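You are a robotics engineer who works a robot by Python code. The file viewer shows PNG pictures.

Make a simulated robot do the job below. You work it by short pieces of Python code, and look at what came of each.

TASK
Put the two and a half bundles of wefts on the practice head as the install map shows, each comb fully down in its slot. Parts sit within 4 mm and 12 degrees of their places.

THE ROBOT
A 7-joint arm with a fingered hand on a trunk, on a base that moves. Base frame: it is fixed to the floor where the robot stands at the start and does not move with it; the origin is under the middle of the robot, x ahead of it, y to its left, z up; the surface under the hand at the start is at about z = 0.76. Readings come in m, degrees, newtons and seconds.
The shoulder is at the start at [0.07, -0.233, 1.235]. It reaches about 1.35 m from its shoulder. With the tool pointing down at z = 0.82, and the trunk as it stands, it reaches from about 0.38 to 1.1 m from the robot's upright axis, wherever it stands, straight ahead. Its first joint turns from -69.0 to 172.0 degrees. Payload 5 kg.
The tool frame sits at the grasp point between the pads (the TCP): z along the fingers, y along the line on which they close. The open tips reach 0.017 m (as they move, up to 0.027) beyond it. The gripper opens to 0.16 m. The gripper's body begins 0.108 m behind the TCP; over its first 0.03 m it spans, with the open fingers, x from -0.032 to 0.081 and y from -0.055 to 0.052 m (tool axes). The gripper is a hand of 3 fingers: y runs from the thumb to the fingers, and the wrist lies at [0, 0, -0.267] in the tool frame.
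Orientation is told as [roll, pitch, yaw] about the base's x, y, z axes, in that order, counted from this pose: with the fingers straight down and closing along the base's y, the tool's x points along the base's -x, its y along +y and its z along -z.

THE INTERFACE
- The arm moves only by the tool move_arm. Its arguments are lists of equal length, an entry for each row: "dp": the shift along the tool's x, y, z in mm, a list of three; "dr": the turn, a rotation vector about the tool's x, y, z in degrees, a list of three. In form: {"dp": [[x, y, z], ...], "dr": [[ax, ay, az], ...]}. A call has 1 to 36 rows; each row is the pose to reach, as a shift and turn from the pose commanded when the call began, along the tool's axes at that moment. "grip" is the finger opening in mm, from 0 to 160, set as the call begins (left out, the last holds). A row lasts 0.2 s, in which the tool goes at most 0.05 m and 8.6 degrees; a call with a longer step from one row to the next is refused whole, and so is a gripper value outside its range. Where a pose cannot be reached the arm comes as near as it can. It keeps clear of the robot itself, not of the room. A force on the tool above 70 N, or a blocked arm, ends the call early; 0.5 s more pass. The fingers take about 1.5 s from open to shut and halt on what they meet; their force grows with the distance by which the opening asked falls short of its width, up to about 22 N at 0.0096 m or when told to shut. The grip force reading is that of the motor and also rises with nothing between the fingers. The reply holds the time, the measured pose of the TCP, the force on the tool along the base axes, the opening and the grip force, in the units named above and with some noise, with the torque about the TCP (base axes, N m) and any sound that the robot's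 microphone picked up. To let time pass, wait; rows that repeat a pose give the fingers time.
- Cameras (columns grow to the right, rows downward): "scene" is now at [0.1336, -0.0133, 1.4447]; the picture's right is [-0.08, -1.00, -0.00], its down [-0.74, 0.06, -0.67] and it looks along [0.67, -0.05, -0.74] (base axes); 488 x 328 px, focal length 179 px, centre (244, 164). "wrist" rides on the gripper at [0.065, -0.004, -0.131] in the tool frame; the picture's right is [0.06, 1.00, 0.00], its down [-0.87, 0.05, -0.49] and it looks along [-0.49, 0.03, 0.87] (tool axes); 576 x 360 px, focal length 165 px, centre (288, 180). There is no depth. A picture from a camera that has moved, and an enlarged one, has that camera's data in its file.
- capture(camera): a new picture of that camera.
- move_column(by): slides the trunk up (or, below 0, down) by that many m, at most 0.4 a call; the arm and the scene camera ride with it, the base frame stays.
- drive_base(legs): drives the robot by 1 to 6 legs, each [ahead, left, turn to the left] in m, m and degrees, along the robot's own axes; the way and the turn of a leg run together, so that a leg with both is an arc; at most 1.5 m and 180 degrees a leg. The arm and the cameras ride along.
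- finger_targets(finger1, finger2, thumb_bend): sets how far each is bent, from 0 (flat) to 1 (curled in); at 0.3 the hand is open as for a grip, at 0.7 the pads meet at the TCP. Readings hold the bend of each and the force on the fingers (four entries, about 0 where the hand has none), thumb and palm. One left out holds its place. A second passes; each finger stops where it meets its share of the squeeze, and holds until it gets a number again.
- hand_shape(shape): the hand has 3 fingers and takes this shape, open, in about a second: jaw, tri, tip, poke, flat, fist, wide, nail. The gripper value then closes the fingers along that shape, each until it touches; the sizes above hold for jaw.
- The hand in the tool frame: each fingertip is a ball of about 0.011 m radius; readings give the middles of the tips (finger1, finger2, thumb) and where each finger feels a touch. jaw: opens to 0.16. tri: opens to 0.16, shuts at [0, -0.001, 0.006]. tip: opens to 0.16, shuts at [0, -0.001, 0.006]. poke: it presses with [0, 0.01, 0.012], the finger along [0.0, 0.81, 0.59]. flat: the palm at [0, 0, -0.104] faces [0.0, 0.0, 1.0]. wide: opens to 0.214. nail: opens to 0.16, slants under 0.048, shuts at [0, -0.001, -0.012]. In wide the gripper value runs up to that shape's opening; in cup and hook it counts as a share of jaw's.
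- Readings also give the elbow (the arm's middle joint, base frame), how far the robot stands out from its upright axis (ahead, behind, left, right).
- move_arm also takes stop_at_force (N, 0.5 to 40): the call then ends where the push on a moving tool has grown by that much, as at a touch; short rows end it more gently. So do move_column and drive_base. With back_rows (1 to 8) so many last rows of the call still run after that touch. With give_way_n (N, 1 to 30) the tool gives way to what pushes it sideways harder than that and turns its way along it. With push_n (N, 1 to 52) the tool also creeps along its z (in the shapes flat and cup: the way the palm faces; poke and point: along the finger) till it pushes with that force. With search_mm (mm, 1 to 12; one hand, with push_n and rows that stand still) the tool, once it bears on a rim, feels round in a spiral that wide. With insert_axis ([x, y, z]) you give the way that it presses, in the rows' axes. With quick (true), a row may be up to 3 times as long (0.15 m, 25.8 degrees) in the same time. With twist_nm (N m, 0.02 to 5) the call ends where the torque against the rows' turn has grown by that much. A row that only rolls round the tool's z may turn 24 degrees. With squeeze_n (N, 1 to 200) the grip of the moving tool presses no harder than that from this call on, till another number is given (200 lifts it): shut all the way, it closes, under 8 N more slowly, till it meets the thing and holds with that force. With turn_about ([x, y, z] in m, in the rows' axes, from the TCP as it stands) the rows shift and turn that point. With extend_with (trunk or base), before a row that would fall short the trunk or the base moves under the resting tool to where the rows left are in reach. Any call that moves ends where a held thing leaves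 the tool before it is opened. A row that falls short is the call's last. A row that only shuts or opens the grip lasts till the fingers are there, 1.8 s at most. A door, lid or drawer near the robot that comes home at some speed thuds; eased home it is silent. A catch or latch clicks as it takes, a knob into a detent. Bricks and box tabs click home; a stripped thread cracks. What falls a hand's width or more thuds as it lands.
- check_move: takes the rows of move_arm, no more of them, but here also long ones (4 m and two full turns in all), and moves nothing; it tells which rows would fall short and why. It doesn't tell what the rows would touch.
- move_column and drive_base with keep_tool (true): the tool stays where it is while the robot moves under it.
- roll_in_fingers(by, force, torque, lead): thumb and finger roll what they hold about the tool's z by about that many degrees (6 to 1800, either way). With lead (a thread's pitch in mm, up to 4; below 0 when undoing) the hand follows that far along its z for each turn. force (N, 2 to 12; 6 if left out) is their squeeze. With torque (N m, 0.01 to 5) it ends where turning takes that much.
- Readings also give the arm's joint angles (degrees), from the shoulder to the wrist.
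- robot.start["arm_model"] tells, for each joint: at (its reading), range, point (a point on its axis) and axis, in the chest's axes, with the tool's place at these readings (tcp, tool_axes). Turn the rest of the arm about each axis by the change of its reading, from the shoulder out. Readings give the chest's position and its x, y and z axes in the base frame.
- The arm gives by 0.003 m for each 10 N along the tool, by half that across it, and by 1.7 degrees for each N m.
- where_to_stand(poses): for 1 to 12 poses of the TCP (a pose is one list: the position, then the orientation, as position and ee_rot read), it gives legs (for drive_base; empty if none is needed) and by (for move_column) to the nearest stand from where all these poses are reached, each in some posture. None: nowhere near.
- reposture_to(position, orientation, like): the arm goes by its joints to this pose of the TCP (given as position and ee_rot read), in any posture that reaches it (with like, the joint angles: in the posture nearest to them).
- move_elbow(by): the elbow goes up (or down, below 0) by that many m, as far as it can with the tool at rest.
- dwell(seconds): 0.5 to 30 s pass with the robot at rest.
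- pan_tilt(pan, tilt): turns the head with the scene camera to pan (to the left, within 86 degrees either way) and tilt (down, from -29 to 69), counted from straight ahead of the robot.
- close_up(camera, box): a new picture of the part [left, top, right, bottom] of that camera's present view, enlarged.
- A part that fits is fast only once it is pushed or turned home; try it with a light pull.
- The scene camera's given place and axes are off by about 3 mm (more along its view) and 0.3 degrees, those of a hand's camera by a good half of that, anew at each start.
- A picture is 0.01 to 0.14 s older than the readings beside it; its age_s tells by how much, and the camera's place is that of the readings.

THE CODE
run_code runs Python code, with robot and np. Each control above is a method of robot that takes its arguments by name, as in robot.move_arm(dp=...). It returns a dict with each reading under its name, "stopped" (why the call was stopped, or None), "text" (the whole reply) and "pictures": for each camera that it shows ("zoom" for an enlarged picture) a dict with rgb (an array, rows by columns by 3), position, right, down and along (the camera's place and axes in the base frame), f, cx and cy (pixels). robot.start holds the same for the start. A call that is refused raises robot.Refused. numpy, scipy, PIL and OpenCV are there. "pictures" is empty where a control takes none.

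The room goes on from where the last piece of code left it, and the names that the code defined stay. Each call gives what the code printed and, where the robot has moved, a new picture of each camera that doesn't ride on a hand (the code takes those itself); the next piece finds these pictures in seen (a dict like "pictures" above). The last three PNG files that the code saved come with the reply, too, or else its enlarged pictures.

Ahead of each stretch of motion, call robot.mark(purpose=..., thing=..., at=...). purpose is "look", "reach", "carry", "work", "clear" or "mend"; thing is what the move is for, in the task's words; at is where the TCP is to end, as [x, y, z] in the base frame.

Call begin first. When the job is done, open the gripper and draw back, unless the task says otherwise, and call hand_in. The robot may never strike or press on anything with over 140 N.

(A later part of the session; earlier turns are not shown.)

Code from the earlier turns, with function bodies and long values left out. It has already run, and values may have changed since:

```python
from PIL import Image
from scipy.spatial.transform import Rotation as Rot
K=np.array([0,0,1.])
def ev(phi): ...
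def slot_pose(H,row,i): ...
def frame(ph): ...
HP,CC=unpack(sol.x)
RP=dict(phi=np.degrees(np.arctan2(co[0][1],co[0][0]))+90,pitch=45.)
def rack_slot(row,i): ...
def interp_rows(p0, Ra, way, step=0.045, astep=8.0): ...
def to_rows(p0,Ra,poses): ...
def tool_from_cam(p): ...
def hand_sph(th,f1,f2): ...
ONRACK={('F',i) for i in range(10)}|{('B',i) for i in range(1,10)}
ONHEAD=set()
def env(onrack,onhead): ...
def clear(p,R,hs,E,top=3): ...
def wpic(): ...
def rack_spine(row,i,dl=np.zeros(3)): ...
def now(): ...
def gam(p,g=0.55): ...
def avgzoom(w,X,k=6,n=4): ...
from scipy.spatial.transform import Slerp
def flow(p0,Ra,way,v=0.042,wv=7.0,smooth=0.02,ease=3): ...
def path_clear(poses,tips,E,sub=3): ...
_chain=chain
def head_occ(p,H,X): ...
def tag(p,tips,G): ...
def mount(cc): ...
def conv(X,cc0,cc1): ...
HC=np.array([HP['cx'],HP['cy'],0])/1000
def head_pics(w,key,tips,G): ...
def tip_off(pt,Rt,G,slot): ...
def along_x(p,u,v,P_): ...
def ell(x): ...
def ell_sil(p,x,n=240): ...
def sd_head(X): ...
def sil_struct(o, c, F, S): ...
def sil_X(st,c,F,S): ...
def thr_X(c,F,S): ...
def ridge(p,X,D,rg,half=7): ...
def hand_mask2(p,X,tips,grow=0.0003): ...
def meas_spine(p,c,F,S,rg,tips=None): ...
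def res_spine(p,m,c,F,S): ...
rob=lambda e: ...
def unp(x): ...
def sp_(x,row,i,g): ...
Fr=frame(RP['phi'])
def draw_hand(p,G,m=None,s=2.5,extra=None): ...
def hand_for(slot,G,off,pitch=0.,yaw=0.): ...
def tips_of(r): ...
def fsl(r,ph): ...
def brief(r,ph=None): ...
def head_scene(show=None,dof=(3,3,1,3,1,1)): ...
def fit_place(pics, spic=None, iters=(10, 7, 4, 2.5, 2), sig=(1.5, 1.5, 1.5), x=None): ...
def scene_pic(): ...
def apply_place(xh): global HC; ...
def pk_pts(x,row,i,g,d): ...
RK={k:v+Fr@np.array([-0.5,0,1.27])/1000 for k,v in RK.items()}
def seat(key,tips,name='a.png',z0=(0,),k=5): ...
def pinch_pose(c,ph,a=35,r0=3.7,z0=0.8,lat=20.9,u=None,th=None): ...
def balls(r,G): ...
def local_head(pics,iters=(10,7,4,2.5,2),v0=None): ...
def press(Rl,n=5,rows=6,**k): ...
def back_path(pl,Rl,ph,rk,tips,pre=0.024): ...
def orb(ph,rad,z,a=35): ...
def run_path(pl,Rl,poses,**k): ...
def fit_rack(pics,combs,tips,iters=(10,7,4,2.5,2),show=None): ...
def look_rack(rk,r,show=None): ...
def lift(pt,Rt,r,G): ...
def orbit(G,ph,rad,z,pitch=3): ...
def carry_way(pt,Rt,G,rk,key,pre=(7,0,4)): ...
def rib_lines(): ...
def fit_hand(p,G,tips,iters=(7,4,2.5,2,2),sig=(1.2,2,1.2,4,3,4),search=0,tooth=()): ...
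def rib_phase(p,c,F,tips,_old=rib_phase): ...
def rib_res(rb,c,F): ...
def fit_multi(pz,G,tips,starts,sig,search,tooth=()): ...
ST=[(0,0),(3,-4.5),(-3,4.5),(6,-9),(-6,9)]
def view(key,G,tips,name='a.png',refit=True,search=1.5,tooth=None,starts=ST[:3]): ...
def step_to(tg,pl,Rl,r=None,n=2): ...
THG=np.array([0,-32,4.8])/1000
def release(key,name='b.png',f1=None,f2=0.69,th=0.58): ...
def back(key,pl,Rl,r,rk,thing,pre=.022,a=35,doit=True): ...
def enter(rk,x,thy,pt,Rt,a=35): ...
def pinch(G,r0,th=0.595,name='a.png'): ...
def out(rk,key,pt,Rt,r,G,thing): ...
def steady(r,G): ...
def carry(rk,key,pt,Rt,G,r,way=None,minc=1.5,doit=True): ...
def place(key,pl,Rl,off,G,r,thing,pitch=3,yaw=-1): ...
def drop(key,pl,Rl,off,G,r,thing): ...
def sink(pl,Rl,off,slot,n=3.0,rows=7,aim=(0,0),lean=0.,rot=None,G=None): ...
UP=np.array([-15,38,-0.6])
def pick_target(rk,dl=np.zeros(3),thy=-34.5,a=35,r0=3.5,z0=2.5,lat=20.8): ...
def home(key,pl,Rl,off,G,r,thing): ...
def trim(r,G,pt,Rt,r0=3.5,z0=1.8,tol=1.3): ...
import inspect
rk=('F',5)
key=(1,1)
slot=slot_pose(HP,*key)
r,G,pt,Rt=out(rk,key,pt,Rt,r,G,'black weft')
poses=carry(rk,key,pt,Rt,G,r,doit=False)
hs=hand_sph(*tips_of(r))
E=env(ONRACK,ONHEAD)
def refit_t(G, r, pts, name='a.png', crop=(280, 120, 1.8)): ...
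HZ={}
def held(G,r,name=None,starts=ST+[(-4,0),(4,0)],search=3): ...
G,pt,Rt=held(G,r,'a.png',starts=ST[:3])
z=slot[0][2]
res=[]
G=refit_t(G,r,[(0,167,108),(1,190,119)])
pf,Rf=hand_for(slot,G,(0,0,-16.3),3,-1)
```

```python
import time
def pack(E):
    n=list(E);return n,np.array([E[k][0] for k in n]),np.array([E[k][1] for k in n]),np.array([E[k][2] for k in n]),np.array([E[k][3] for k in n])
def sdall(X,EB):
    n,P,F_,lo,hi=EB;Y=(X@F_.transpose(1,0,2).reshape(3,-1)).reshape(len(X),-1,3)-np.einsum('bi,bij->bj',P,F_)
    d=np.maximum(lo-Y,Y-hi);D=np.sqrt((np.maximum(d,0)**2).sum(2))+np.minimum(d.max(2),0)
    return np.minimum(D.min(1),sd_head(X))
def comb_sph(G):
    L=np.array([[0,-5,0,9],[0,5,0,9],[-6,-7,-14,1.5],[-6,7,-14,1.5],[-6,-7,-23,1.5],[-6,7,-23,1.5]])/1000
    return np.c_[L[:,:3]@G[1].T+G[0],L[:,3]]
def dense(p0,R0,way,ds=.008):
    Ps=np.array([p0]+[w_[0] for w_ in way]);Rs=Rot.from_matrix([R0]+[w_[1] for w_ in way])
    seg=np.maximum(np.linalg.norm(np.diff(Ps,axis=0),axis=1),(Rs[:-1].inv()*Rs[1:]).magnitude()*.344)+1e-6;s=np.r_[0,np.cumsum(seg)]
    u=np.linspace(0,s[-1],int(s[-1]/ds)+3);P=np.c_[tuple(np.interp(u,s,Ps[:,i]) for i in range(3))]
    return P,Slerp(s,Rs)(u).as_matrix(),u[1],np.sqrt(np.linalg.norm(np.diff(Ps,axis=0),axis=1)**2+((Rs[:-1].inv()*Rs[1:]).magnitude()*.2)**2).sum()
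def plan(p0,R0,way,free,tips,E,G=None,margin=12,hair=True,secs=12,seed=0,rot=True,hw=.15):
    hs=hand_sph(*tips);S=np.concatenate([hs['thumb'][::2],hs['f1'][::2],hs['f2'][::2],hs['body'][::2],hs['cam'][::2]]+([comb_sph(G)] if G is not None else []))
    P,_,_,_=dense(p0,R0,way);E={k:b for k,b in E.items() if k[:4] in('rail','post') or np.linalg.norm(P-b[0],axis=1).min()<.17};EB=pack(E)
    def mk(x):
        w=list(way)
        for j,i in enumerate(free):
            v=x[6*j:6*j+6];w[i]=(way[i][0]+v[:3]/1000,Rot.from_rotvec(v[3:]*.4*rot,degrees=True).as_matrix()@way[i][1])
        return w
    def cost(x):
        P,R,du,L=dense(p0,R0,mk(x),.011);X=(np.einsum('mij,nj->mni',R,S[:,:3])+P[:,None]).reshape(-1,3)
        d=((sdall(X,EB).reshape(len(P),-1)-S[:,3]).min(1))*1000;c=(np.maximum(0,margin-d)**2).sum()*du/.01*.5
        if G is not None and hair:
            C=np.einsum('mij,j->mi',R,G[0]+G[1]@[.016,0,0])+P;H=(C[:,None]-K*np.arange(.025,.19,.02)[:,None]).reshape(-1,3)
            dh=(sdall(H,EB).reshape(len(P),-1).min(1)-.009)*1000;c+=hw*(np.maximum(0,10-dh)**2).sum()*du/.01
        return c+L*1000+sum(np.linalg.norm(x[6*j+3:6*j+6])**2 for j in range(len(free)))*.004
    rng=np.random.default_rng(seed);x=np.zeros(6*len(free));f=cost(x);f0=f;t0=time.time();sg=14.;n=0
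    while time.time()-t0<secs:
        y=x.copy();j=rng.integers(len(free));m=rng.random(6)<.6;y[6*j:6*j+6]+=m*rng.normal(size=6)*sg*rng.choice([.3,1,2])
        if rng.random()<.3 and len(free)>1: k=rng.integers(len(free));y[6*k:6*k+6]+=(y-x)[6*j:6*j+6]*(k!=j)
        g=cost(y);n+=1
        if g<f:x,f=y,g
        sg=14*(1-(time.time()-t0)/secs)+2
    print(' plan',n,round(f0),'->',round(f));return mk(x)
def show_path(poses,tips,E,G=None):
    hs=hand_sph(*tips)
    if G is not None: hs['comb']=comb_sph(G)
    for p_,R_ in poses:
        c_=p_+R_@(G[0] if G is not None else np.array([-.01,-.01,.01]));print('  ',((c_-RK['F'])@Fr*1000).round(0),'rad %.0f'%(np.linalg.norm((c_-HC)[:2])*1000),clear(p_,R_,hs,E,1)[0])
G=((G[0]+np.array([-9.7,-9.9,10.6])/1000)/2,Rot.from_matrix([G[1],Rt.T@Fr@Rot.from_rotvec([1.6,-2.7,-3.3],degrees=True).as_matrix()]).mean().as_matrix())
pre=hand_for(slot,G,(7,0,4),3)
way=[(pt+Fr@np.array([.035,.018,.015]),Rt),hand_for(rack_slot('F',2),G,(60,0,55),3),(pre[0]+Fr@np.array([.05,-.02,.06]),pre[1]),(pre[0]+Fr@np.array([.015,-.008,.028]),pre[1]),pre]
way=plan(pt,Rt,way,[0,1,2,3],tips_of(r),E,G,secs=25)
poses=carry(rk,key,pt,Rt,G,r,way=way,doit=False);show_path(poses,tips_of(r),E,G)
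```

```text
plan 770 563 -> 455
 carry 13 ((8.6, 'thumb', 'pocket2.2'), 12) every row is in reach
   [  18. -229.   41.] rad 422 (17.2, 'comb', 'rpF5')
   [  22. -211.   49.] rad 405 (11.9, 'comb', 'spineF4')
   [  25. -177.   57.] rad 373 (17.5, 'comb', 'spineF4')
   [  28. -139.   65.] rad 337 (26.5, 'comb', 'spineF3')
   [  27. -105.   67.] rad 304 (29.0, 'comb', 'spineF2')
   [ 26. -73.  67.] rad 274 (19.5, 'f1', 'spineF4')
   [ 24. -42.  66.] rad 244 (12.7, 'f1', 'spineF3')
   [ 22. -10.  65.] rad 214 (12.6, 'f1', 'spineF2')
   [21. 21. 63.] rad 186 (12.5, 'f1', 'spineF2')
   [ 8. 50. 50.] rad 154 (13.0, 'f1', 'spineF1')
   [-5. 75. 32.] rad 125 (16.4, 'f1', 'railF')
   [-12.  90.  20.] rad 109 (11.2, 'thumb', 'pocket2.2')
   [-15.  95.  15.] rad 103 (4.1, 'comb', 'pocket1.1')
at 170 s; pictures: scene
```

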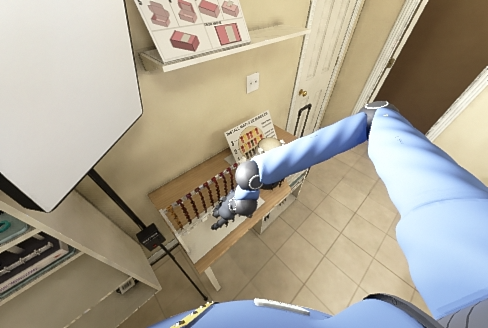

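```python
def hair_env():
    H={}
    for k in ONRACK: H['hair%s%d'%k]=(rack_slot(*k)[0],Fr,np.array([12,-11,-175])/1000,np.array([34,11,8])/1000)
    for k in ONHEAD: p_,ph_=slot_pose(HP,*k);H['hair%d.%d'%k]=(p_,frame(ph_),np.array([12,-11,-175])/1000,np.array([30,11,8])/1000)
    return H
def plan(p0,R0,way,free,tips,E,G=None,margin=14,hair=True,secs=12,seed=0,rot=True,hw=.12):
    hs=hand_sph(*tips);S=np.concatenate([hs['thumb'][::2],hs['f1'][::2],hs['f2'][::2],hs['body'][::2],hs['cam'][::2]]+([comb_sph(G)] if G is not None else []))
    P,_,_,_=dense(p0,R0,way);near=lambda E,dd:{k:b for k,b in E.items() if k[:4] in('rail','post') or np.linalg.norm((P-b[0]),axis=1).min()<dd}
    EB=pack(near(E,.15));EH=pack(near({**{k:b for k,b in E.items() if k[:2]!='rp'},**hair_env()},.16))
    def mk(x):
        w=list(way)
        for j,i in enumerate(free):
            v=x[6*j:6*j+6];w[i]=(way[i][0]+v[:3]/1000,Rot.from_rotvec(v[3:]*.4*rot,degrees=True).as_matrix()@way[i][1])
        return w
    def cost(x):
        P,R,du,L=dense(p0,R0,mk(x),.012);X=(np.einsum('mij,nj->mni',R,S[:,:3])+P[:,None]).reshape(-1,3)
        d=((sdall(X,EB).reshape(len(P),-1)-S[:,3]).min(1))*1000;c=(np.maximum(0,margin-d)**2).sum()*du/.01*.5
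        if G is not None and hair:
            C=np.einsum('mij,j->mi',R,G[0]+G[1]@[.02,0,0])+P;H=(C[:,None]-K*np.arange(.025,.19,.02)[:,None]).reshape(-1,3)
            dh=(sdall(H,EH).reshape(len(P),-1).min(1)-.010)*1000;c+=hw*(np.maximum(0,14-dh)**2).sum()*du/.01
        return c+L*1000+sum(np.linalg.norm(x[6*j+3:6*j+6])**2 for j in range(len(free)))*.004
    rng=np.random.default_rng(seed);x=np.zeros(6*len(free));f=cost(x);f0=f;t0=time.time();sg=14.;n=0
    while time.time()-t0<secs:
        y=x.copy();j=rng.integers(len(free));m=rng.random(6)<.6;y[6*j:6*j+6]+=m*rng.normal(size=6)*sg*rng.choice([.3,1,2])
        if rng.random()<.3 and len(free)>1: k=rng.integers(len(free));y[6*k:6*k+6]+=(y-x)[6*j:6*j+6]*(k!=j)
        g=cost(y);n+=1
        if g<f:x,f=y,g
        sg=14*(1-(time.time()-t0)/secs)+2
    print(' plan',n,round(f0),'->',round(f));return mk(x)
way=[(pt+Fr@np.array([.035,.018,.015]),Rt),hand_for(rack_slot('F',2),G,(60,0,55),3),(pre[0]+Fr@np.array([.05,-.03,.05]),pre[1]),(pre[0]+Fr@np.array([.012,-.012,.022]),pre[1]),pre]
way=plan(pt,Rt,way,[0,1,2,3],tips_of(r),E,G,secs=25)
poses=carry(rk,key,pt,Rt,G,r,way=way,doit=False);show_path(poses,tips_of(r),E,G)
```

```text
plan 960 683 -> 519
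 carry 13 ((8.6, 'thumb', 'pocket2.2'), 12) every row is in reach
   [  21. -227.   36.] rad 421 (14.5, 'comb', 'rpF5')
   [  33. -208.   39.] rad 405 (13.1, 'comb', 'spineF4')
   [  44. -173.   43.] rad 374 (21.8, 'comb', 'spineF4')
   [  56. -131.   47.] rad 339 (34.3, 'comb', 'spineF3')
   [ 65. -91.  52.] rad 305 (42.9, 'comb', 'spineF2')
   [ 59. -57.  55.] rad 272 (37.9, 'comb', 'spineF1')
   [ 52. -24.  58.] rad 239 (30.4, 'f1', 'spineF3')
   [45. 10. 61.] rad 207 (17.6, 'f1', 'spineF2')
   [38. 43. 64.] rad 176 (15.9, 'f1', 'spineF1')
   [24. 68. 57.] rad 148 (12.4, 'f1', 'spineF1')
   [-0. 78. 33.] rad 126 (15.5, 'f1', 'railF')
   [-12.  89.  19.] rad 110 (12.0, 'comb', 'pocket1.1')
   [-15.  95.  15.] rad 103 (4.1, 'comb', 'pocket1.1')
at 170 s; pictures: scene
```

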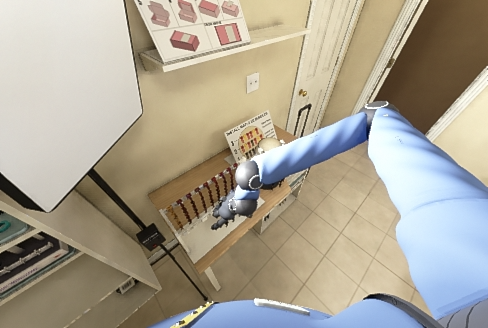

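```python
def carry(rk,key,pt,Rt,G,r,way=None,minc=1.5,doit=True,v=.042,wv=7.,ease=3):
    slot=slot_pose(HP,*key);poses=flow(pt,Rt,way or carry_way(pt,Rt,G,rk,key),v=v,wv=wv,ease=ease);cl=path_clear(poses,tips_of(r),env(ONRACK,ONHEAD));ck=robot.check_move(**to_rows(pt,Rt,poses))['text'];print(' carry',len(poses),cl,ck.split('\n')[0][:200])
    if not doit: return poses
    assert cl[0][0]>minc and ck.startswith('every')
    r=run_path(pt,Rt,poses);brief(r,slot[1]);return r
r=carry(rk,key,pt,Rt,G,r,way=way,v=.036,wv=6.5,ease=4)
pl,Rl,off,G=view(key,G,tips_of(r))
```

```text
carry 16 ((8.6, 'thumb', 'pocket2.2'), 15) every row is in reach
ok 174.0 F [ 0.9  0.5 -0.6] ff 0.1 13.9 13.8 bend [0.3, 0.7, 0.62] q [  87   29 -114  113  -73  -50   78] [] 
 tip [ 6.33 -1.89  4.27] rot [ 0.6  3.4 -0.3] | slip [0.3 0.1 0.7] [ 0.7  0.2 -0.6] sc 48 rb [0.11, 0.15] | v [ 0.3 -0.1  0.8] (306, 0.35)
at 175 s; pictures: scene, a.png
```

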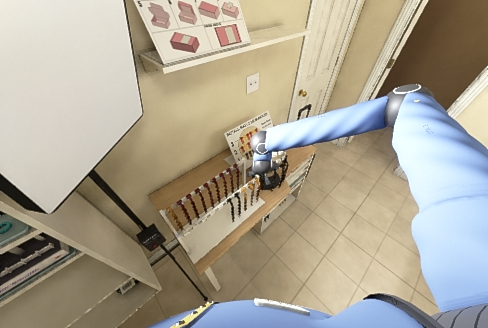

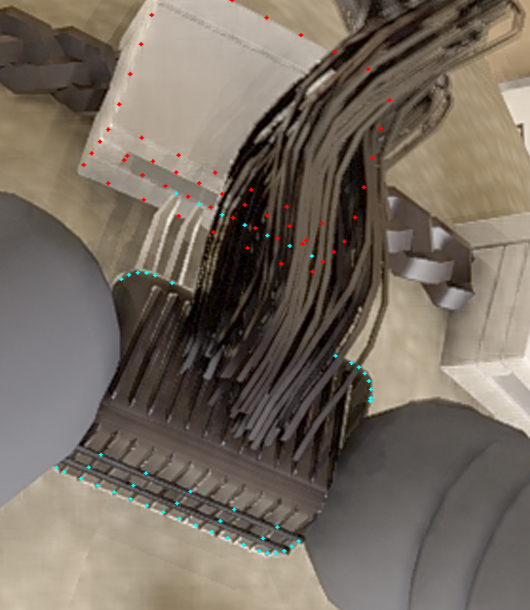

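```python
r,pl,Rl,off,G,ok=place(key,pl,Rl,off,G,r,'black weft');print(ok)
```

```text
ok 176.2 F [ 0.1  0.1 -0.4] ff 0.1 13.8 13.8 bend [0.3, 0.7, 0.62] q [  87   30 -113  112  -72  -50   77] [] 
 tip [-0.8   1.27  2.27] rot [ 0.   3.6 -1.9] | slip [0.1 0.2 0.1] [ 0.2  0.5 -0.6] sc 50 rb [0.02, 0.02] | v [0.1 1.  1.9] (297, 0.39)
ok 177.9 F [-0.2 -0.   0.3] ff 0.0 13.7 14.3 bend [0.3, 0.7, 0.62] q [  86   30 -113  112  -71  -50   76] [] 
 tip [-0.17  0.   -4.24] rot [ 0.1  3.8 -1.8] | slip [0.1 0.1 0.2] [0.1 0.3 0.1] sc 51 rb [0.02, 0.06] | v [-0.  -0.1  2.6] (269, 0.36)
ok 180.9 F [0.3 0.2 1.7] ff 0.1 14.9 15.1 bend [0.3, 0.7, 0.62] q [  86   32 -112  111  -67  -47   70] [] 
 tip [ -0.67  -0.07 -15.94] rot [ 0.5  1.9 -0.6] | slip [-0.1 -0.2  0.3] [ 0.2  1.1 -0.5] sc 49 rb [0.03, 0.05] | v [ 0.4 -0.5 -0.3] (216, 0.37)
 centre [ 6.14 -0.33  7.84]
True
at 181 s; pictures: scene, a.png
```

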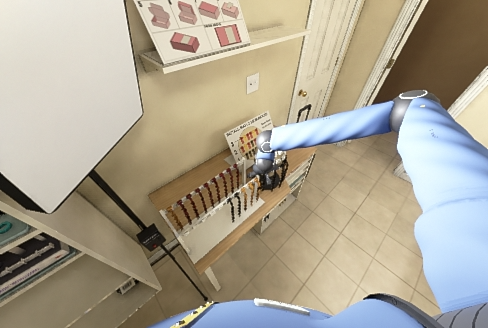

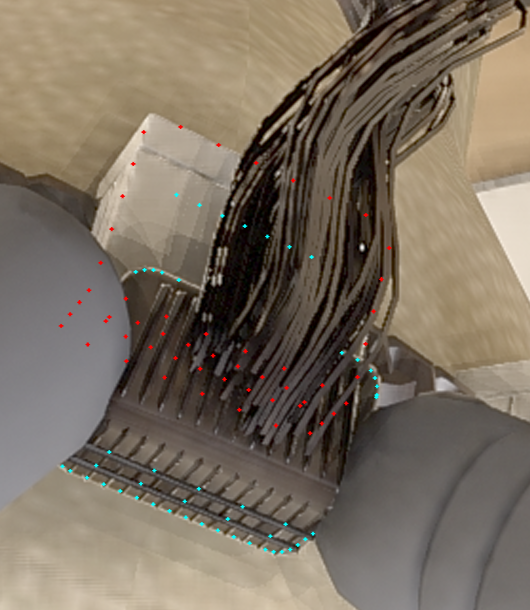

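```python
r,pl,Rl,cs=release(key,'a.png',f2=0.69,th=0.597)
k0=(1,0);s0=slot_pose(HP,*k0);E=env(ONRACK-{('F',4)},ONHEAD)
c_=s0[0]+frame(s0[1])@np.array([6.5,0,7.7])/1000
print(UP,THG)
print('normal')
for a in (25,35,45):
  for f1 in (40,70,91,110):
    p_,R_=pinch_pose(c_,s0[1],a,3.5,2.5,20.5,th=np.array([0,-29,4.8])/1000)
    print(a,f1,clear(p_,R_,hand_sph(-29,f1,9),E,3))
print('mirrored')
for a in (20,25,30,35,40):
  for thy in (-12,-20,-29):
   for f2 in (60,91,110):
    p_,R_=pinch_pose(c_,s0[1],a,3.5,2.5,20.5,u=(15,38,-.6),th=np.array([0,thy,4.8])/1000)
    print(a,thy,f2,clear(p_,R_,hand_sph(thy,thy+38,f2),E,3))
```

```text
ok 182.2 F [ 0.6 -0.9  1.4] ff 0.0 0.4 0.1 bend [0.3, 0.69, 0.6] q [  86   32 -112  111  -67  -47   70] [] 
 spine centre [6.77 0.19 8.02] rot [-0.5  3.  -1.9] v [0.74 0.06 2.98] (211, 0.41) 0.26
[-15.   38.   -0.6] [ 0.     -0.032   0.0048]
normal
25 40 [(-15.6, 'f1', 'railB'), (-14.6, 'f1', 'postB33'), (-14.1, 'f1', 'rpB0')]
25 70 [(-16.2, 'f1', 'railB'), (-14.0, 'f1', 'postB33'), (-11.0, 'f1', 'rpB0')]
25 91 [(-14.8, 'f1', 'railB'), (-8.6, 'f1', 'rpB0'), (-8.2, 'f2', 'postB33')]
25 110 [(-12.1, 'f1', 'railB'), (-8.2, 'f2', 'postB33'), (-7.1, 'f1', 'rpB0')]
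35 40 [(-17.2, 'f1', 'rpB0'), (-16.8, 'f2', 'postB33'), (-14.5, 'f1', 'postB33')]
35 70 [(-16.8, 'f2', 'postB33'), (-15.9, 'f1', 'rpB0'), (-15.1, 'f1', 'railB')]
35 91 [(-17.5, 'f1', 'railB'), (-16.8, 'f2', 'postB33'), (-14.4, 'f1', 'rpB0')]
35 110 [(-16.8, 'f2', 'postB33'), (-16.2, 'f1', 'railB'), (-13.1, 'f1', 'rpB0')]
45 40 [(-17.6, 'f2', 'postB33'), (-16.9, 'body', 'spineB1'), (-16.0, 'f2', 'railB')]
45 70 [(-17.6, 'f2', 'postB33'), (-16.9, 'body', 'spineB1'), (-16.0, 'f2', 'railB')]
45 91 [(-17.6, 'f2', 'postB33'), (-16.9, 'body', 'spineB1'), (-16.0, 'f2', 'railB')]
45 110 [(-17.6, 'f2', 'postB33'), (-16.9, 'body', 'spineB1'), (-16.0, 'f2', 'railB')]
mirrored
20 -12 60 [(-24.9, 'f2', 'head'), (-1.7, 'f2', 'pocket2.0'), (3.4, 'thumb', 'head')]
20 -12 91 [(-12.4, 'f2', 'head'), (3.4, 'thumb', 'head'), (3.7, 'thumb', 'pocket1.0')]
20 -12 110 [(-2.8, 'f2', 'head'), (3.4, 'thumb', 'head'), (3.7, 'thumb', 'pocket1.0')]
20 -20 60 [(-22.7, 'f2', 'head'), (3.4, 'thumb', 'head'), (3.7, 'thumb', 'pocket1.0')]
20 -20 91 [(-7.7, 'f2', 'head'), (3.4, 'thumb', 'head'), (3.7, 'thumb', 'pocket1.0')]
20 -20 110 [(1.5, 'f2', 'head'), (3.4, 'thumb', 'head'), (3.7, 'thumb', 'pocket1.0')]
20 -29 60 [(-19.3, 'f2', 'head'), (3.4, 'thumb', 'head'), (3.7, 'thumb', 'pocket1.0')]
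20 -29 91 [(-2.0, 'f2', 'head'), (3.4, 'thumb', 'head'), (3.7, 'thumb', 'pocket1.0')]
20 -29 110 [(3.4, 'thumb', 'head'), (3.7, 'thumb', 'pocket1.0'), (4.1, 'f1', 'pocket1.0')]
25 -12 60 [(-24.0, 'f2', 'head'), (-2.4, 'f2', 'pocket2.0'), (3.5, 'thumb', 'head')]
25 -12 91 [(-11.4, 'f2', 'head'), (3.5, 'thumb', 'head'), (3.7, 'thumb', 'pocket1.0')]
25 -12 110 [(-0.5, 'f2', 'head'), (3.5, 'thumb', 'head'), (3.7, 'thumb', 'pocket1.0')]
25 -20 60 [(-21.7, 'f2', 'head'), (3.5, 'thumb', 'head'), (3.7, 'thumb', 'pocket1.0')]
25 -20 91 [(-6.8, 'f2', 'head'), (3.5, 'thumb', 'head'), (3.7, 'thumb', 'pocket1.0')]
25 -20 110 [(3.5, 'thumb', 'head'), (3.7, 'thumb', 'pocket1.0'), (4.1, 'f1', 'pocket1.0')]
25 -29 60 [(-18.3, 'f2', 'head'), (3.5, 'thumb', 'head'), (3.7, 'thumb', 'pocket1.0')]
25 -29 91 [(-1.0, 'f2', 'head'), (3.5, 'thumb', 'head'), (3.7, 'thumb', 'pocket1.0')]
25 -29 110 [(3.5, 'thumb', 'head'), (3.7, 'thumb', 'pocket1.0'), (4.1, 'f1', 'pocket1.0')]
30 -12 60 [(-22.8, 'f2', 'head'), (-3.4, 'f2', 'pocket2.0'), (3.6, 'thumb', 'head')]
30 -12 91 [(-10.2, 'f2', 'head'), (3.6, 'thumb', 'head'), (3.7, 'thumb', 'pocket1.0')]
30 -12 110 [(1.4, 'f2', 'head'), (3.6, 'thumb', 'head'), (3.7, 'thumb', 'pocket1.0')]
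30 -20 60 [(-20.5, 'f2', 'head'), (3.6, 'thumb', 'head'), (3.7, 'cam', 'spineB1')]
30 -20 91 [(-5.5, 'f2', 'head'), (3.6, 'thumb', 'head'), (3.7, 'cam', 'spineB1')]
30 -20 110 [(3.6, 'thumb', 'head'), (3.7, 'cam', 'spineB1'), (3.7, 'thumb', 'pocket1.0')]
30 -29 60 [(-17.0, 'f2', 'head'), (3.6, 'thumb', 'head'), (3.7, 'thumb', 'pocket1.0')]
30 -29 91 [(0.3, 'f2', 'head'), (3.6, 'thumb', 'head'), (3.7, 'thumb', 'pocket1.0')]
30 -29 110 [(3.6, 'thumb', 'head'), (3.7, 'thumb', 'pocket1.0'), (4.1, 'f1', 'pocket1.0')]
35 -12 60 [(-21.2, 'f2', 'head'), (-3.9, 'f2', 'pocket2.0'), (-1.0, 'cam', 'spineB1')]
35 -12 91 [(-8.5, 'f2', 'head'), (-1.0, 'cam', 'spineB1'), (3.7, 'thumb', 'head')]
35 -12 110 [(-1.0, 'cam', 'spineB1'), (3.2, 'f2', 'head'), (3.7, 'thumb', 'head')]
35 -20 60 [(-18.9, 'f2', 'head'), (-7.0, 'cam', 'spineB1'), (3.7, 'thumb', 'head')]
35 -20 91 [(-7.0, 'cam', 'spineB1'), (-3.9, 'f2', 'head'), (3.7, 'thumb', 'head')]
35 -20 110 [(-7.0, 'cam', 'spineB1'), (3.7, 'thumb', 'head'), (3.7, 'thumb', 'pocket1.0')]
35 -29 60 [(-15.4, 'f2', 'head'), (-5.2, 'cam', 'spineB1'), (3.7, 'thumb', 'head')]
35 -29 91 [(-5.2, 'cam', 'spineB1'), (1.9, 'f2', 'head'), (3.7, 'thumb', 'head')]
35 -29 110 [(-5.2, 'cam', 'spineB1'), (3.7, 'thumb', 'head'), (3.7, 'thumb', 'pocket1.0')]
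40 -12 60 [(-19.4, 'f2', 'head'), (-3.9, 'f2', 'pocket2.0'), (-1.4, 'f1', 'postB33')]
40 -12 91 [(-6.5, 'f2', 'head'), (-1.4, 'f1', 'postB33'), (-1.2, 'cam', 'spineB1')]
40 -12 110 [(-1.4, 'f1', 'postB33'), (-1.2, 'cam', 'spineB1'), (3.7, 'thumb', 'pocket1.0')]
40 -20 60 [(-17.0, 'f2', 'head'), (-8.4, 'cam', 'spineB1'), (0.5, 'f1', 'postB33')]
40 -20 91 [(-8.4, 'cam', 'spineB1'), (-1.9, 'f2', 'head'), (0.5, 'f1', 'postB33')]
40 -20 110 [(-8.4, 'cam', 'spineB1'), (0.5, 'f1', 'postB33'), (2.1, 'cam', 'rpB1')]
40 -29 60 [(-13.6, 'cam', 'spineB1'), (-13.5, 'f2', 'head'), (-1.0, 'cam', 'rpB1')]
40 -29 91 [(-13.6, 'cam', 'spineB1'), (-1.0, 'cam', 'rpB1'), (3.1, 'f1', 'postB33')]
40 -29 110 [(-13.6, 'cam', 'spineB1'), (-1.0, 'cam', 'rpB1'), (3.1, 'f1', 'postB33')]
at 182 s; pictures: scene, a.png
```

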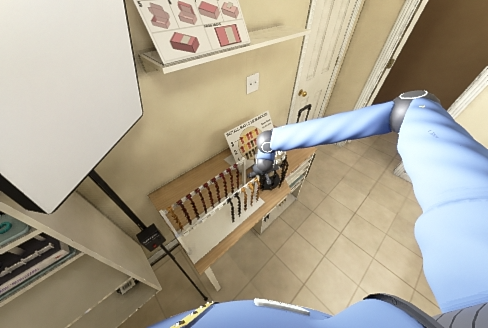

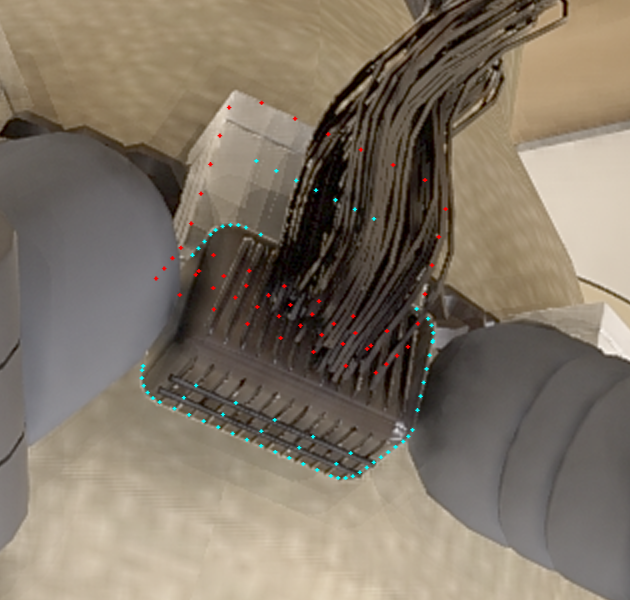

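```python
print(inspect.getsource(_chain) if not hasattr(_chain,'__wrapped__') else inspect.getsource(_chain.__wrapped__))
UM=np.array([15,38,-.6])
def parts(p_,R_,tips,E):
    return {k:clear(p_,R_,{k:v},E,1)[0][::2] for k,v in hand_sph(*tips).items()}
pn,Rn=now()
for a in (18,22,25,28):
  for thy in (-29,):
   for f2 in (110,118):
    for dz,dr_ in ((0,0),(18,0),(20,7)):
        p_,R_=pinch_pose(c_+K*dz/1000+ev(s0[1])*dr_/1000,s0[1],a,3.5,2.5,20.5,u=UM,th=np.array([0,thy,4.8])/1000)
        print(a,thy,f2,dz,parts(p_,R_,(thy,thy+38,f2),E))
    p_,R_=pinch_pose(c_,s0[1],a,3.5,2.5,20.5,u=UM,th=np.array([0,thy,4.8])/1000)
   print(robot.check_move(**to_rows(pn,Rn,interp_rows(pn,Rn,[(p_,R_)],.05,8)))['text'][:300])
```

```text
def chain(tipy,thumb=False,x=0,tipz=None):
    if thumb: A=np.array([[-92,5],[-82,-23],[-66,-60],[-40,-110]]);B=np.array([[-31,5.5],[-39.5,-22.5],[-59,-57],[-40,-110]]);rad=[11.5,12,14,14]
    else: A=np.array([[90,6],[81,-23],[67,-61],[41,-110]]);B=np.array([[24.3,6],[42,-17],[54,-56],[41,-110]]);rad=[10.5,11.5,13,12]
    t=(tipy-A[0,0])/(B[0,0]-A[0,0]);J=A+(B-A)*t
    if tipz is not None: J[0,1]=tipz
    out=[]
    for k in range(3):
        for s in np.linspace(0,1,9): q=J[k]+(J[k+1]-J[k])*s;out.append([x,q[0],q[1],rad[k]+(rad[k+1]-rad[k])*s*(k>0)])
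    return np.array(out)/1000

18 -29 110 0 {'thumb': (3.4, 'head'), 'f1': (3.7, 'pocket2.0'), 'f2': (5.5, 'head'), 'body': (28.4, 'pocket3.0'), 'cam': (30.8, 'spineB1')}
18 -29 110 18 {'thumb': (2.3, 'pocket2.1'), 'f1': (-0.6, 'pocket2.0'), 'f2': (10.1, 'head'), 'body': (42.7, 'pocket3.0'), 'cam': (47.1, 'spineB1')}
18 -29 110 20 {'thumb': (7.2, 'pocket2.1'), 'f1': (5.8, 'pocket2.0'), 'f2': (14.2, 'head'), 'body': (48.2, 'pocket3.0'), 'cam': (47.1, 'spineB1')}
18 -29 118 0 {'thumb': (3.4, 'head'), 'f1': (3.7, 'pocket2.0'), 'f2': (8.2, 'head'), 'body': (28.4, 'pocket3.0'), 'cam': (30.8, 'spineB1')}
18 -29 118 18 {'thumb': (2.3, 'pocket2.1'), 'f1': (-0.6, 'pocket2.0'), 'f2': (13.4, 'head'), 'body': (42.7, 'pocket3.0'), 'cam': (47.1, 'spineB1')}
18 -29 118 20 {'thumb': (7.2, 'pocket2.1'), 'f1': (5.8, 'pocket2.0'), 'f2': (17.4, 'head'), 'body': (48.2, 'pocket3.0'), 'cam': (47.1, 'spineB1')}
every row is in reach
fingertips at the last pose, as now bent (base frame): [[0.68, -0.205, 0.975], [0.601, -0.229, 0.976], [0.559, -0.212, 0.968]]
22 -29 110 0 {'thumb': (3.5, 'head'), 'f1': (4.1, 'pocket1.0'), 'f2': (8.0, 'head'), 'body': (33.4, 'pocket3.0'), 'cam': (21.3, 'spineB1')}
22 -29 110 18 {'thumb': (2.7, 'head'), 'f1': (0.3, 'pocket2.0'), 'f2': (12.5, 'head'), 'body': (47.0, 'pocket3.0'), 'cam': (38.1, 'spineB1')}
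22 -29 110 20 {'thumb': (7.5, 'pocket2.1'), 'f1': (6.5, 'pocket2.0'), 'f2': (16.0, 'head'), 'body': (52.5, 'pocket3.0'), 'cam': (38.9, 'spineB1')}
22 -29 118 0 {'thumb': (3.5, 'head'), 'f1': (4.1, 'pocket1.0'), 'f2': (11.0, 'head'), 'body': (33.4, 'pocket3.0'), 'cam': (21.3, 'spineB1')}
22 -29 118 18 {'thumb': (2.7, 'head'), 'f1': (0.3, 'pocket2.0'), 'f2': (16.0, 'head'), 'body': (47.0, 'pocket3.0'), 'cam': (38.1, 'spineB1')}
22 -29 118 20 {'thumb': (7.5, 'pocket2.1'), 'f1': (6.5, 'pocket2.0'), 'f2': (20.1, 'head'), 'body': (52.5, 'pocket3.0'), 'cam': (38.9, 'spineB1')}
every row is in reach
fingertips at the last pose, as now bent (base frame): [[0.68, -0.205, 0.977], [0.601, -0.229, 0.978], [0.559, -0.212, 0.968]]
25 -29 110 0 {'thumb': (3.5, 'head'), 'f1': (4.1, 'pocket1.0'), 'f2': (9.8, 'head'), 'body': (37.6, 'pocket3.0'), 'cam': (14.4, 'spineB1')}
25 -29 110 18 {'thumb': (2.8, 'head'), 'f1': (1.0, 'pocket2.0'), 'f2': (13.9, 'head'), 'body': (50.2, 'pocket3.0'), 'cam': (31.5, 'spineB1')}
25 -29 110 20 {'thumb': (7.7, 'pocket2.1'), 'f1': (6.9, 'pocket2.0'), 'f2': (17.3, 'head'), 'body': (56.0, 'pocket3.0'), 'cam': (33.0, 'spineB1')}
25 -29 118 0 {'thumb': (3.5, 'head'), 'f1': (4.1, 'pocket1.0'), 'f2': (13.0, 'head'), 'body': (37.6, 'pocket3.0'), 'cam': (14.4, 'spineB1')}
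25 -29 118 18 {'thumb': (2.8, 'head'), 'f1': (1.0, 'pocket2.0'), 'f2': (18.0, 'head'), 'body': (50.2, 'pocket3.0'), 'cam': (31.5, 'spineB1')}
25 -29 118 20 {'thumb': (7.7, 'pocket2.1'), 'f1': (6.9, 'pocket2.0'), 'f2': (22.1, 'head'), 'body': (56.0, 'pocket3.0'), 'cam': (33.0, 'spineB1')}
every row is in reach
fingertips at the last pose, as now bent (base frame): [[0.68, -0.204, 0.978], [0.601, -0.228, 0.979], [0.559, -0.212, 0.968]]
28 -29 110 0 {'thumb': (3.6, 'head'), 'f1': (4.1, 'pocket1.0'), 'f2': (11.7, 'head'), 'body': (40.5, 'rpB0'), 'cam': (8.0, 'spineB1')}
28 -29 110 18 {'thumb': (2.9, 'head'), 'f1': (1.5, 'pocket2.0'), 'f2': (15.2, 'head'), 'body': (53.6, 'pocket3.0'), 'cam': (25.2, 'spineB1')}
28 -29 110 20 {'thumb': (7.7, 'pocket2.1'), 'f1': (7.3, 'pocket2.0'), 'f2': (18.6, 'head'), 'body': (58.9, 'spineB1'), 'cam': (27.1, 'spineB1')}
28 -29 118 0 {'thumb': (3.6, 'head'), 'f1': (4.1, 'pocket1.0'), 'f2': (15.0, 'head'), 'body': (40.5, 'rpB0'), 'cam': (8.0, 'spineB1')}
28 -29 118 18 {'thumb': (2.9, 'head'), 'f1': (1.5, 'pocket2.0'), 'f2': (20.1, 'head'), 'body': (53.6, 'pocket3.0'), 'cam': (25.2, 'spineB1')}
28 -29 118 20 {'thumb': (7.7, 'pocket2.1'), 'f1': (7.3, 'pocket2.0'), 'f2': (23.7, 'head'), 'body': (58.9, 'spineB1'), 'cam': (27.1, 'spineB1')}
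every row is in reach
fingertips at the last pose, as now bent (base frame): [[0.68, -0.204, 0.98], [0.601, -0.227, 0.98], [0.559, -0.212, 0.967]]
at 182 s; pictures: scene
```

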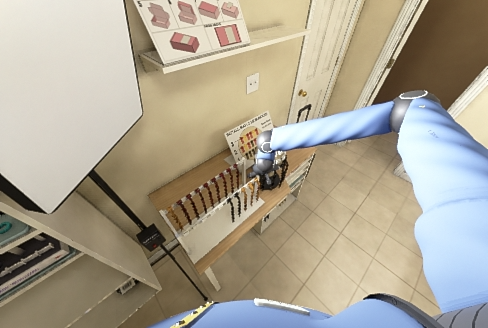

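```python
MIR=False
def fi(): return 0 if MIR else 1
def balls(r,G): return [((np.array(r['fingertips'][i])-G[0])@G[1]*1000).round(1) for i in (2,fi())]
def pick_target(rk,dl=np.zeros(3),thy=-34.5,a=35,r0=3.5,z0=2.5,lat=20.8):
    c,_=rack_spine(*rk,dl);return pinch_pose(c,RP['phi'],a,r0,z0,lat,u=UM if MIR else None,th=np.array([0,thy,4.8])/1000)
def pinch(G,r0,th=0.61,name='a.png'):
    r=robot.finger_targets(**{'finger1' if MIR else 'finger2':0.85},thumb_bend=th);brief(r,RP['phi'])
    G,pt,Rt=held(G,r,name,search=4);return r,G,pt,Rt
def out(rk,key,pt,Rt,r,G,thing):
    slot=slot_pose(HP,*key);robot.mark(purpose='carry',thing='%s to row %d, slot %d'%(thing,key[0],key[1]+1),at=hand_for(slot,G,(0,0,-16))[0].round(4).tolist())
    f0=np.array(r['fingertips']);r=lift(pt,Rt,r,G);ONRACK.discard(rk);f1=np.array(r['fingertips']);d=(f1-f0)[[fi(),2]].mean(0);d[0]=0
    G,pt,Rt=held((G[0]+d,Rot.from_rotvec([d[1]*1000*1.0,0,0],degrees=True).as_matrix()@G[1]),r,'a.png');print(r['fingertips']);return r,G,pt,Rt
def enter(rk,x,thy,pt,Rt,a=35,r0=3.5,z0=2.5,lat=20.3):
    pg,R=pick_target(rk,x[:3]+[0,x[3:5].mean(),0],thy,a,r0,z0,lat);ap=Fr@np.array([np.sin(np.radians(a)),0,np.cos(np.radians(a))])
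    r=robot.move_arm(**to_rows(pt,Rt,[(pg+ap*s+Fr[:,1]*l,R) for s,l in ((.017,.0015),(.011,.0013),(.006,.0008),(.002,.0002),(0,0),(0,0))]));brief(r,RP['phi'])
    w=wpic();pt,Rt=tool_from_cam(w);c0,F0=rack_spine(*rk,x[:3]+[0,x[3],0]);G,pt,Rt=held((Rt.T@(c0-pt),Rt.T@F0),r,'a.png',starts=[(0,0),(3,0),(-3,0)])
    return r,G,pt,Rt
MIR=True;rk=('F',4);A=27
E=env(ONRACK,ONHEAD)
for a in (27,35):
    pg,R=pick_target(rk,a=a);print(a,parts(pg,R,(-34,11,116),E))
pg,R=pick_target(rk,a=A);ap=Fr@np.array([np.sin(np.radians(A)),0,np.cos(np.radians(A))]);pp=pg+ap*.022
print(parts(pp,R,(-34,91,11),E),parts(pp,R,(-34,50,60),E))
Fs=frame(slot[1]);p1=pl+Fs@np.array([.002,.0005,.002])
way=[(pl+Fs@np.array([.009,.001,.009]),Rl),(pl+Fs@np.array([.025,.001,.035]),Rl),(pl+Fr@np.array([.055,-.03,.07]),Rl),(pick_target(('F',2),a=A)[0]+Fr@np.array([.05,0,.06]),Rot.from_matrix([R,Rl]).mean([3,1]).as_matrix()),(pp+Fr@np.array([.018,.02,.026]),R),(pp,R)]
way=plan(p1,Rl,way,[1,2,3],tips_of(r),E,None,secs=20)
poses=[(p1,Rl)]+flow(p1,Rl,way,v=.042,ease=4);show_path(poses,tips_of(r),E);print(robot.check_move(**to_rows(pl,Rl,poses))['text'][:200])
```

```text
27 {'thumb': (-3.1, 'spineF4'), 'f1': (3.6, 'rpF5'), 'f2': (36.9, 'spineB6'), 'body': (104.5, 'spineF4'), 'cam': (132.5, 'spineF4')}
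35 {'thumb': (-3.1, 'spineF4'), 'f1': (3.9, 'rpF5'), 'f2': (39.0, 'spineB6'), 'body': (104.5, 'spineF4'), 'cam': (132.8, 'spineF4')}
{'thumb': (7.8, 'spineF4'), 'f1': (31.4, 'rpF6'), 'f2': (19.8, 'spineF4'), 'body': (126.5, 'spineF4'), 'cam': (152.5, 'spineF4')} {'thumb': (7.8, 'spineF4'), 'f1': (25.2, 'rpF5'), 'f2': (42.3, 'rpF5'), 'body': (126.5, 'spineF4'), 'cam': (152.5, 'spineF4')}
 plan 1081 674 -> 560
   [-18. 102.  -6.] rad 96 (0.2, 'f2', 'spine1.1')
   [-16.  98.  -1.] rad 101 (1.1, 'thumb', 'spine1.1')
   [-9. 90. 10.] rad 111 (10.3, 'f1', 'railF')
   [ 2. 75. 27.] rad 129 (14.0, 'f1', 'railF')
   [ 6. 43. 35.] rad 160 (14.6, 'f1', 'railF')
   [ 9.  3. 40.] rad 196 (14.7, 'f1', 'spineF2')
   [ 11. -36.  45.] rad 234 (14.9, 'f1', 'spineF3')
   [ 14. -76.  50.] rad 273 (20.7, 'f1', 'spineF4')
   [  16. -116.   55.] rad 312 (33.1, 'thumb', 'spineF2')
   [  18. -152.   57.] rad 346 (35.2, 'thumb', 'spineF3')
   [  12. -171.   48.] rad 364 (24.4, 'thumb', 'spineF3')
   [   4. -179.   37.] rad 370 (12.4, 'thumb', 'spineF4')
   [   1. -183.   33.] rad 373 (6.8, 'thumb', 'spineF4')
every row is in reach
fingertips at the last pose, as now bent (base frame): [[0.418, 0.133, 1.013], [0.441, 0.053, 1.014], [0.424, 0.012, 1.002]]
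at 182 s; pictures: scene
```

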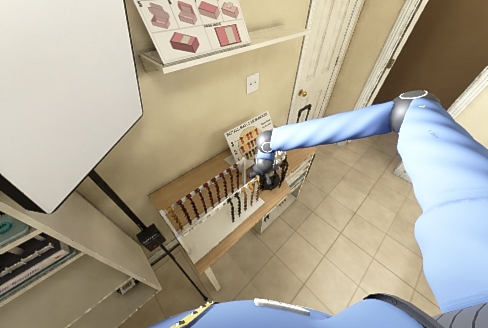

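```python
poses=[(p1,Rl)]+flow(p1,Rl,way,v=.038,ease=4)
robot.mark(purpose='reach',thing='black weft',at=pg.round(4).tolist())
r=run_path(pl,Rl,poses);brief(r,RP['phi'])
r=robot.finger_targets(finger1=0.70,finger2=0.17);brief(r,RP['phi']);print(r['fingertips'])
time.sleep(1.5);r2=robot.capture(camera='wrist');print(r2.get('bend'),r2.get('fingertips'),r2.get('time'))
Image.fromarray(r2['pictures']['wrist']['rgb']).save('a.png')
```

```text
ok 185.5 F [-0.4 -0.1  0.5] ff 0.0 0.0 0.0 bend [0.3, 0.69, 0.58] q [  84   26 -105  128  -64  -39   75] [] 
ok 186.7 F [ 0.1 -0.2  0.2] ff 0.0 0.1 0.0 bend [0.51, 0.46, 0.58] q [  84   26 -105  128  -64  -39   75] [] 
[[0.0147, 0.0441, 0.0135], [-0.0149, 0.0572, 0.0111], [-0.0004, -0.034, 0.0042]]
None None None
at 187 s; pictures: scene, a.png
```

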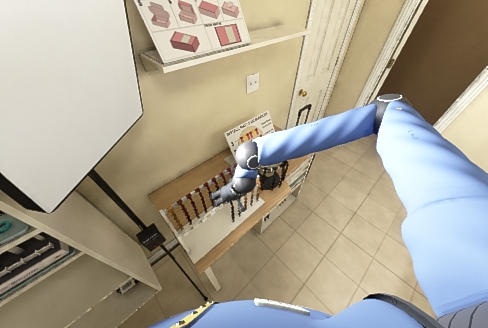

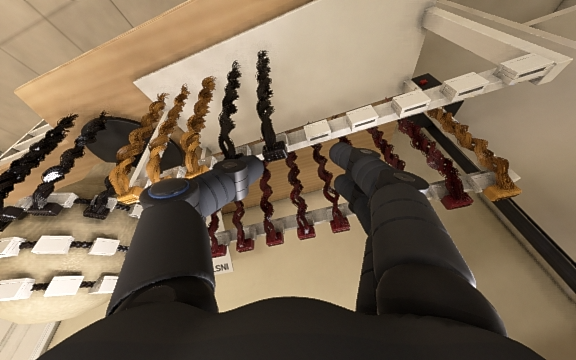

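```python
r=robot.dwell(seconds=1.0);brief(r,RP['phi']);print(r['fingertips'])
x,thy,(pt,Rt)=look_rack(rk,r)
Image.fromarray(wpic()['rgb']).save('a.png')
```

```text
ok 187.7 F [ 0.   0.2 -0.2] ff 0.1 0.0 0.0 bend [0.7, 0.27, 0.58] q [  84   26 -105  128  -64  -39   75] [] 
[[0.015, 0.0107, 0.0061], [-0.0159, 0.0949, 0.0036], [-0.0004, -0.034, 0.0042]]
 rack [ 0.89  0.65  0.29  0.89 -0.03 -0.52 -0.3 ] 195 0.58 thumb [-34.4   1.9]
at 188 s; pictures: scene, a.png
```

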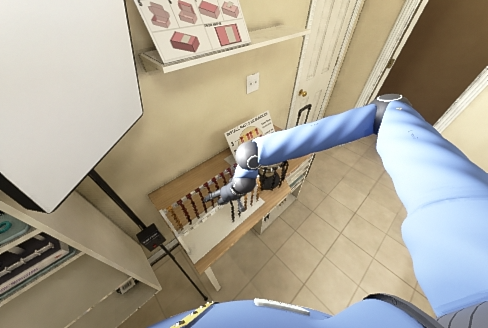

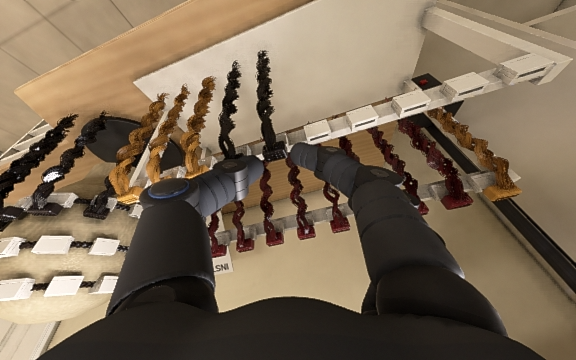

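```python
x,thy,(pt,Rt)=look_rack(rk,r,show='a.png')
```

```text
rack [ 0.87  0.68  0.27  0.86 -0.05 -0.5  -0.27] 192 0.59 thumb [-34.4   1.9]
at 188 s; pictures: a.png
```

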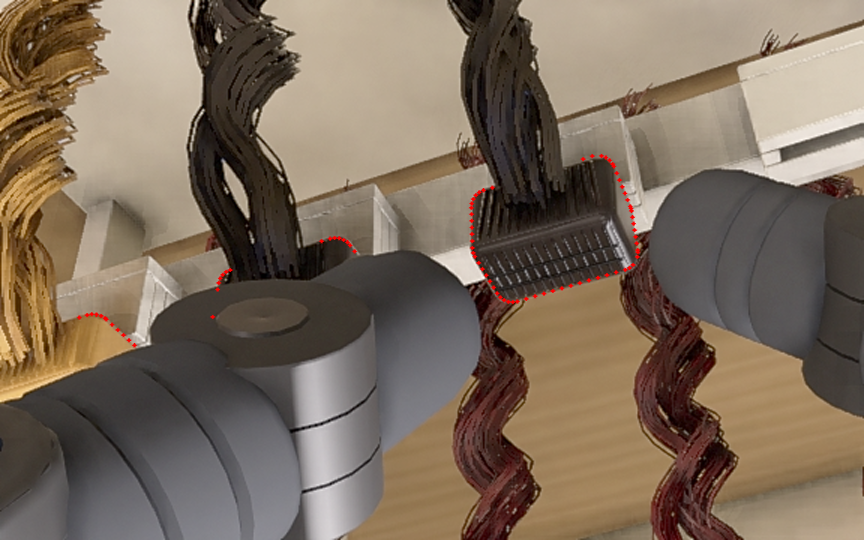

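```python
pg,R=pick_target(rk,a=A,r0=4.2,z0=2.0,lat=20.3);print(clear(pg,R,{'thumb':hand_sph(-34.4,11,116)['thumb']},E,4))
MIR=False;pg_,R_=pick_target(rk,a=35,r0=4.2,z0=2.0,lat=20.3);print(clear(pg_,R_,{'thumb':hand_sph(-34.4,11,116)['thumb']},E,4));MIR=True
r,G,pt,Rt=enter(rk,x,thy,pt,Rt,a=A,r0=4.2,z0=2.2,lat=20.0);print(r['fingertips'])
```

```text
[(-3.2, 'thumb', 'spineF4'), (1.0, 'thumb', 'spineF3'), (3.5, 'thumb', 'rpF4'), (7.0, 'thumb', 'rpF3')]
[(-3.2, 'thumb', 'spineF4'), (1.0, 'thumb', 'spineF3'), (3.5, 'thumb', 'rpF4'), (7.0, 'thumb', 'rpF3')]
ok 189.4 F [0.1 4.2 1.2] ff 0.1 0.1 4.5 bend [0.7, 0.17, 0.59] q [  82   26 -106  126  -63  -40   73] [] 
 held 60.2 0.33 [0.03, 0.03] [  4.2 -12.7   9. ] rot [1.  0.8 0.2] balls [ 5.1 20.   2.7] [  2.3 -25.7   2. ]
[[0.015, 0.0107, 0.0061], [-0.0149, 0.1075, -0.0023], [-0.0002, -0.0325, 0.0044]]
at 189 s; pictures: scene, a.png
```

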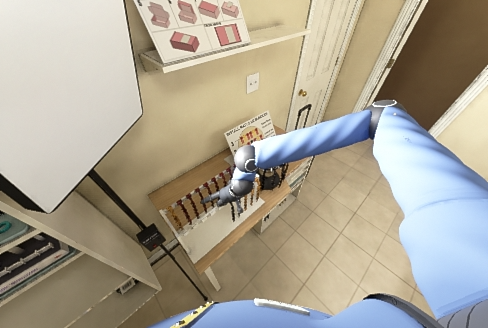

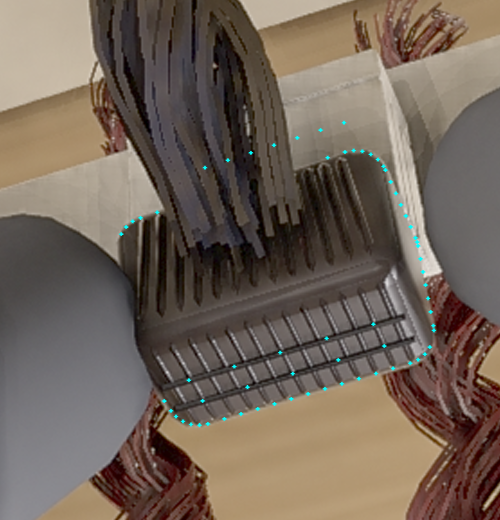

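```python
r,G,pt,Rt=pinch(G,r,0.61);print(r['fingertips'])
```

```text
ok 190.5 F [1.7 4.3 2.8] ff 9.9 0.0 15.5 bend [0.72, 0.17, 0.61] q [  82   26 -106  126  -63  -41   73] [] 
 held 45.1 0.28 [0.07, 0.04] [  4.6 -12.7   8.9] rot [-0.2  0.7  2. ] balls [ 4.7 19.6  1.8] [  3.2 -21.3   3.1]
[[0.0142, 0.0061, 0.0039], [-0.0149, 0.1075, -0.0023], [0.0, -0.0322, 0.006]]
at 191 s; pictures: scene, a.png
```

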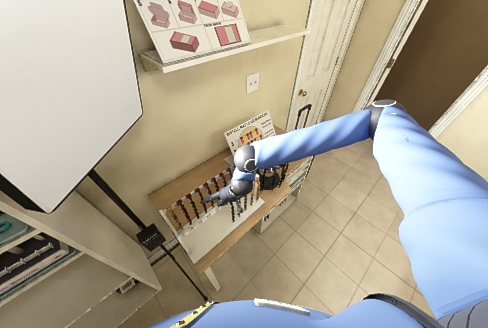

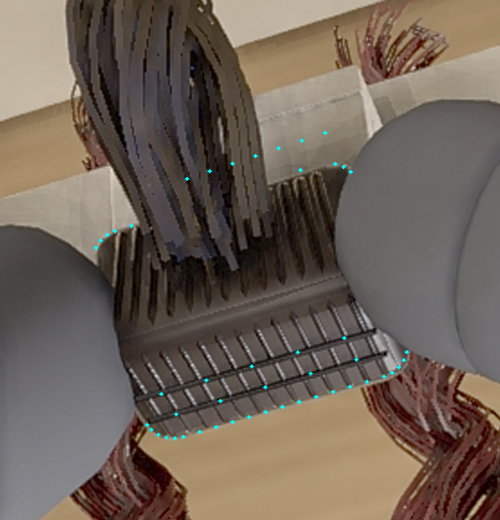

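```python
key=(1,0); slot=slot_pose(HP,*key); Fs=frame(slot[1])
r,G,pt,Rt=out(rk,key,pt,Rt,r,G,'black weft')
```

```text
ok 191.9 F [ 1.3 -0.3 -1.1] ff 12.6 0.0 12.7 bend [0.72, 0.17, 0.61] q [  84   26 -105  128  -64  -39   76] [] 
 held 44.7 0.31 [-0.02, -0.05] [  5.  -12.3   8.4] rot [-0.4  1.1  2.6] balls [ 4.5 20.1  1.4] [  2.6 -20.7   2.8]
[[0.0142, 0.0061, 0.0039], [-0.0149, 0.1075, -0.0023], [0.0, -0.0322, 0.006]]
at 192 s; pictures: scene, a.png
```

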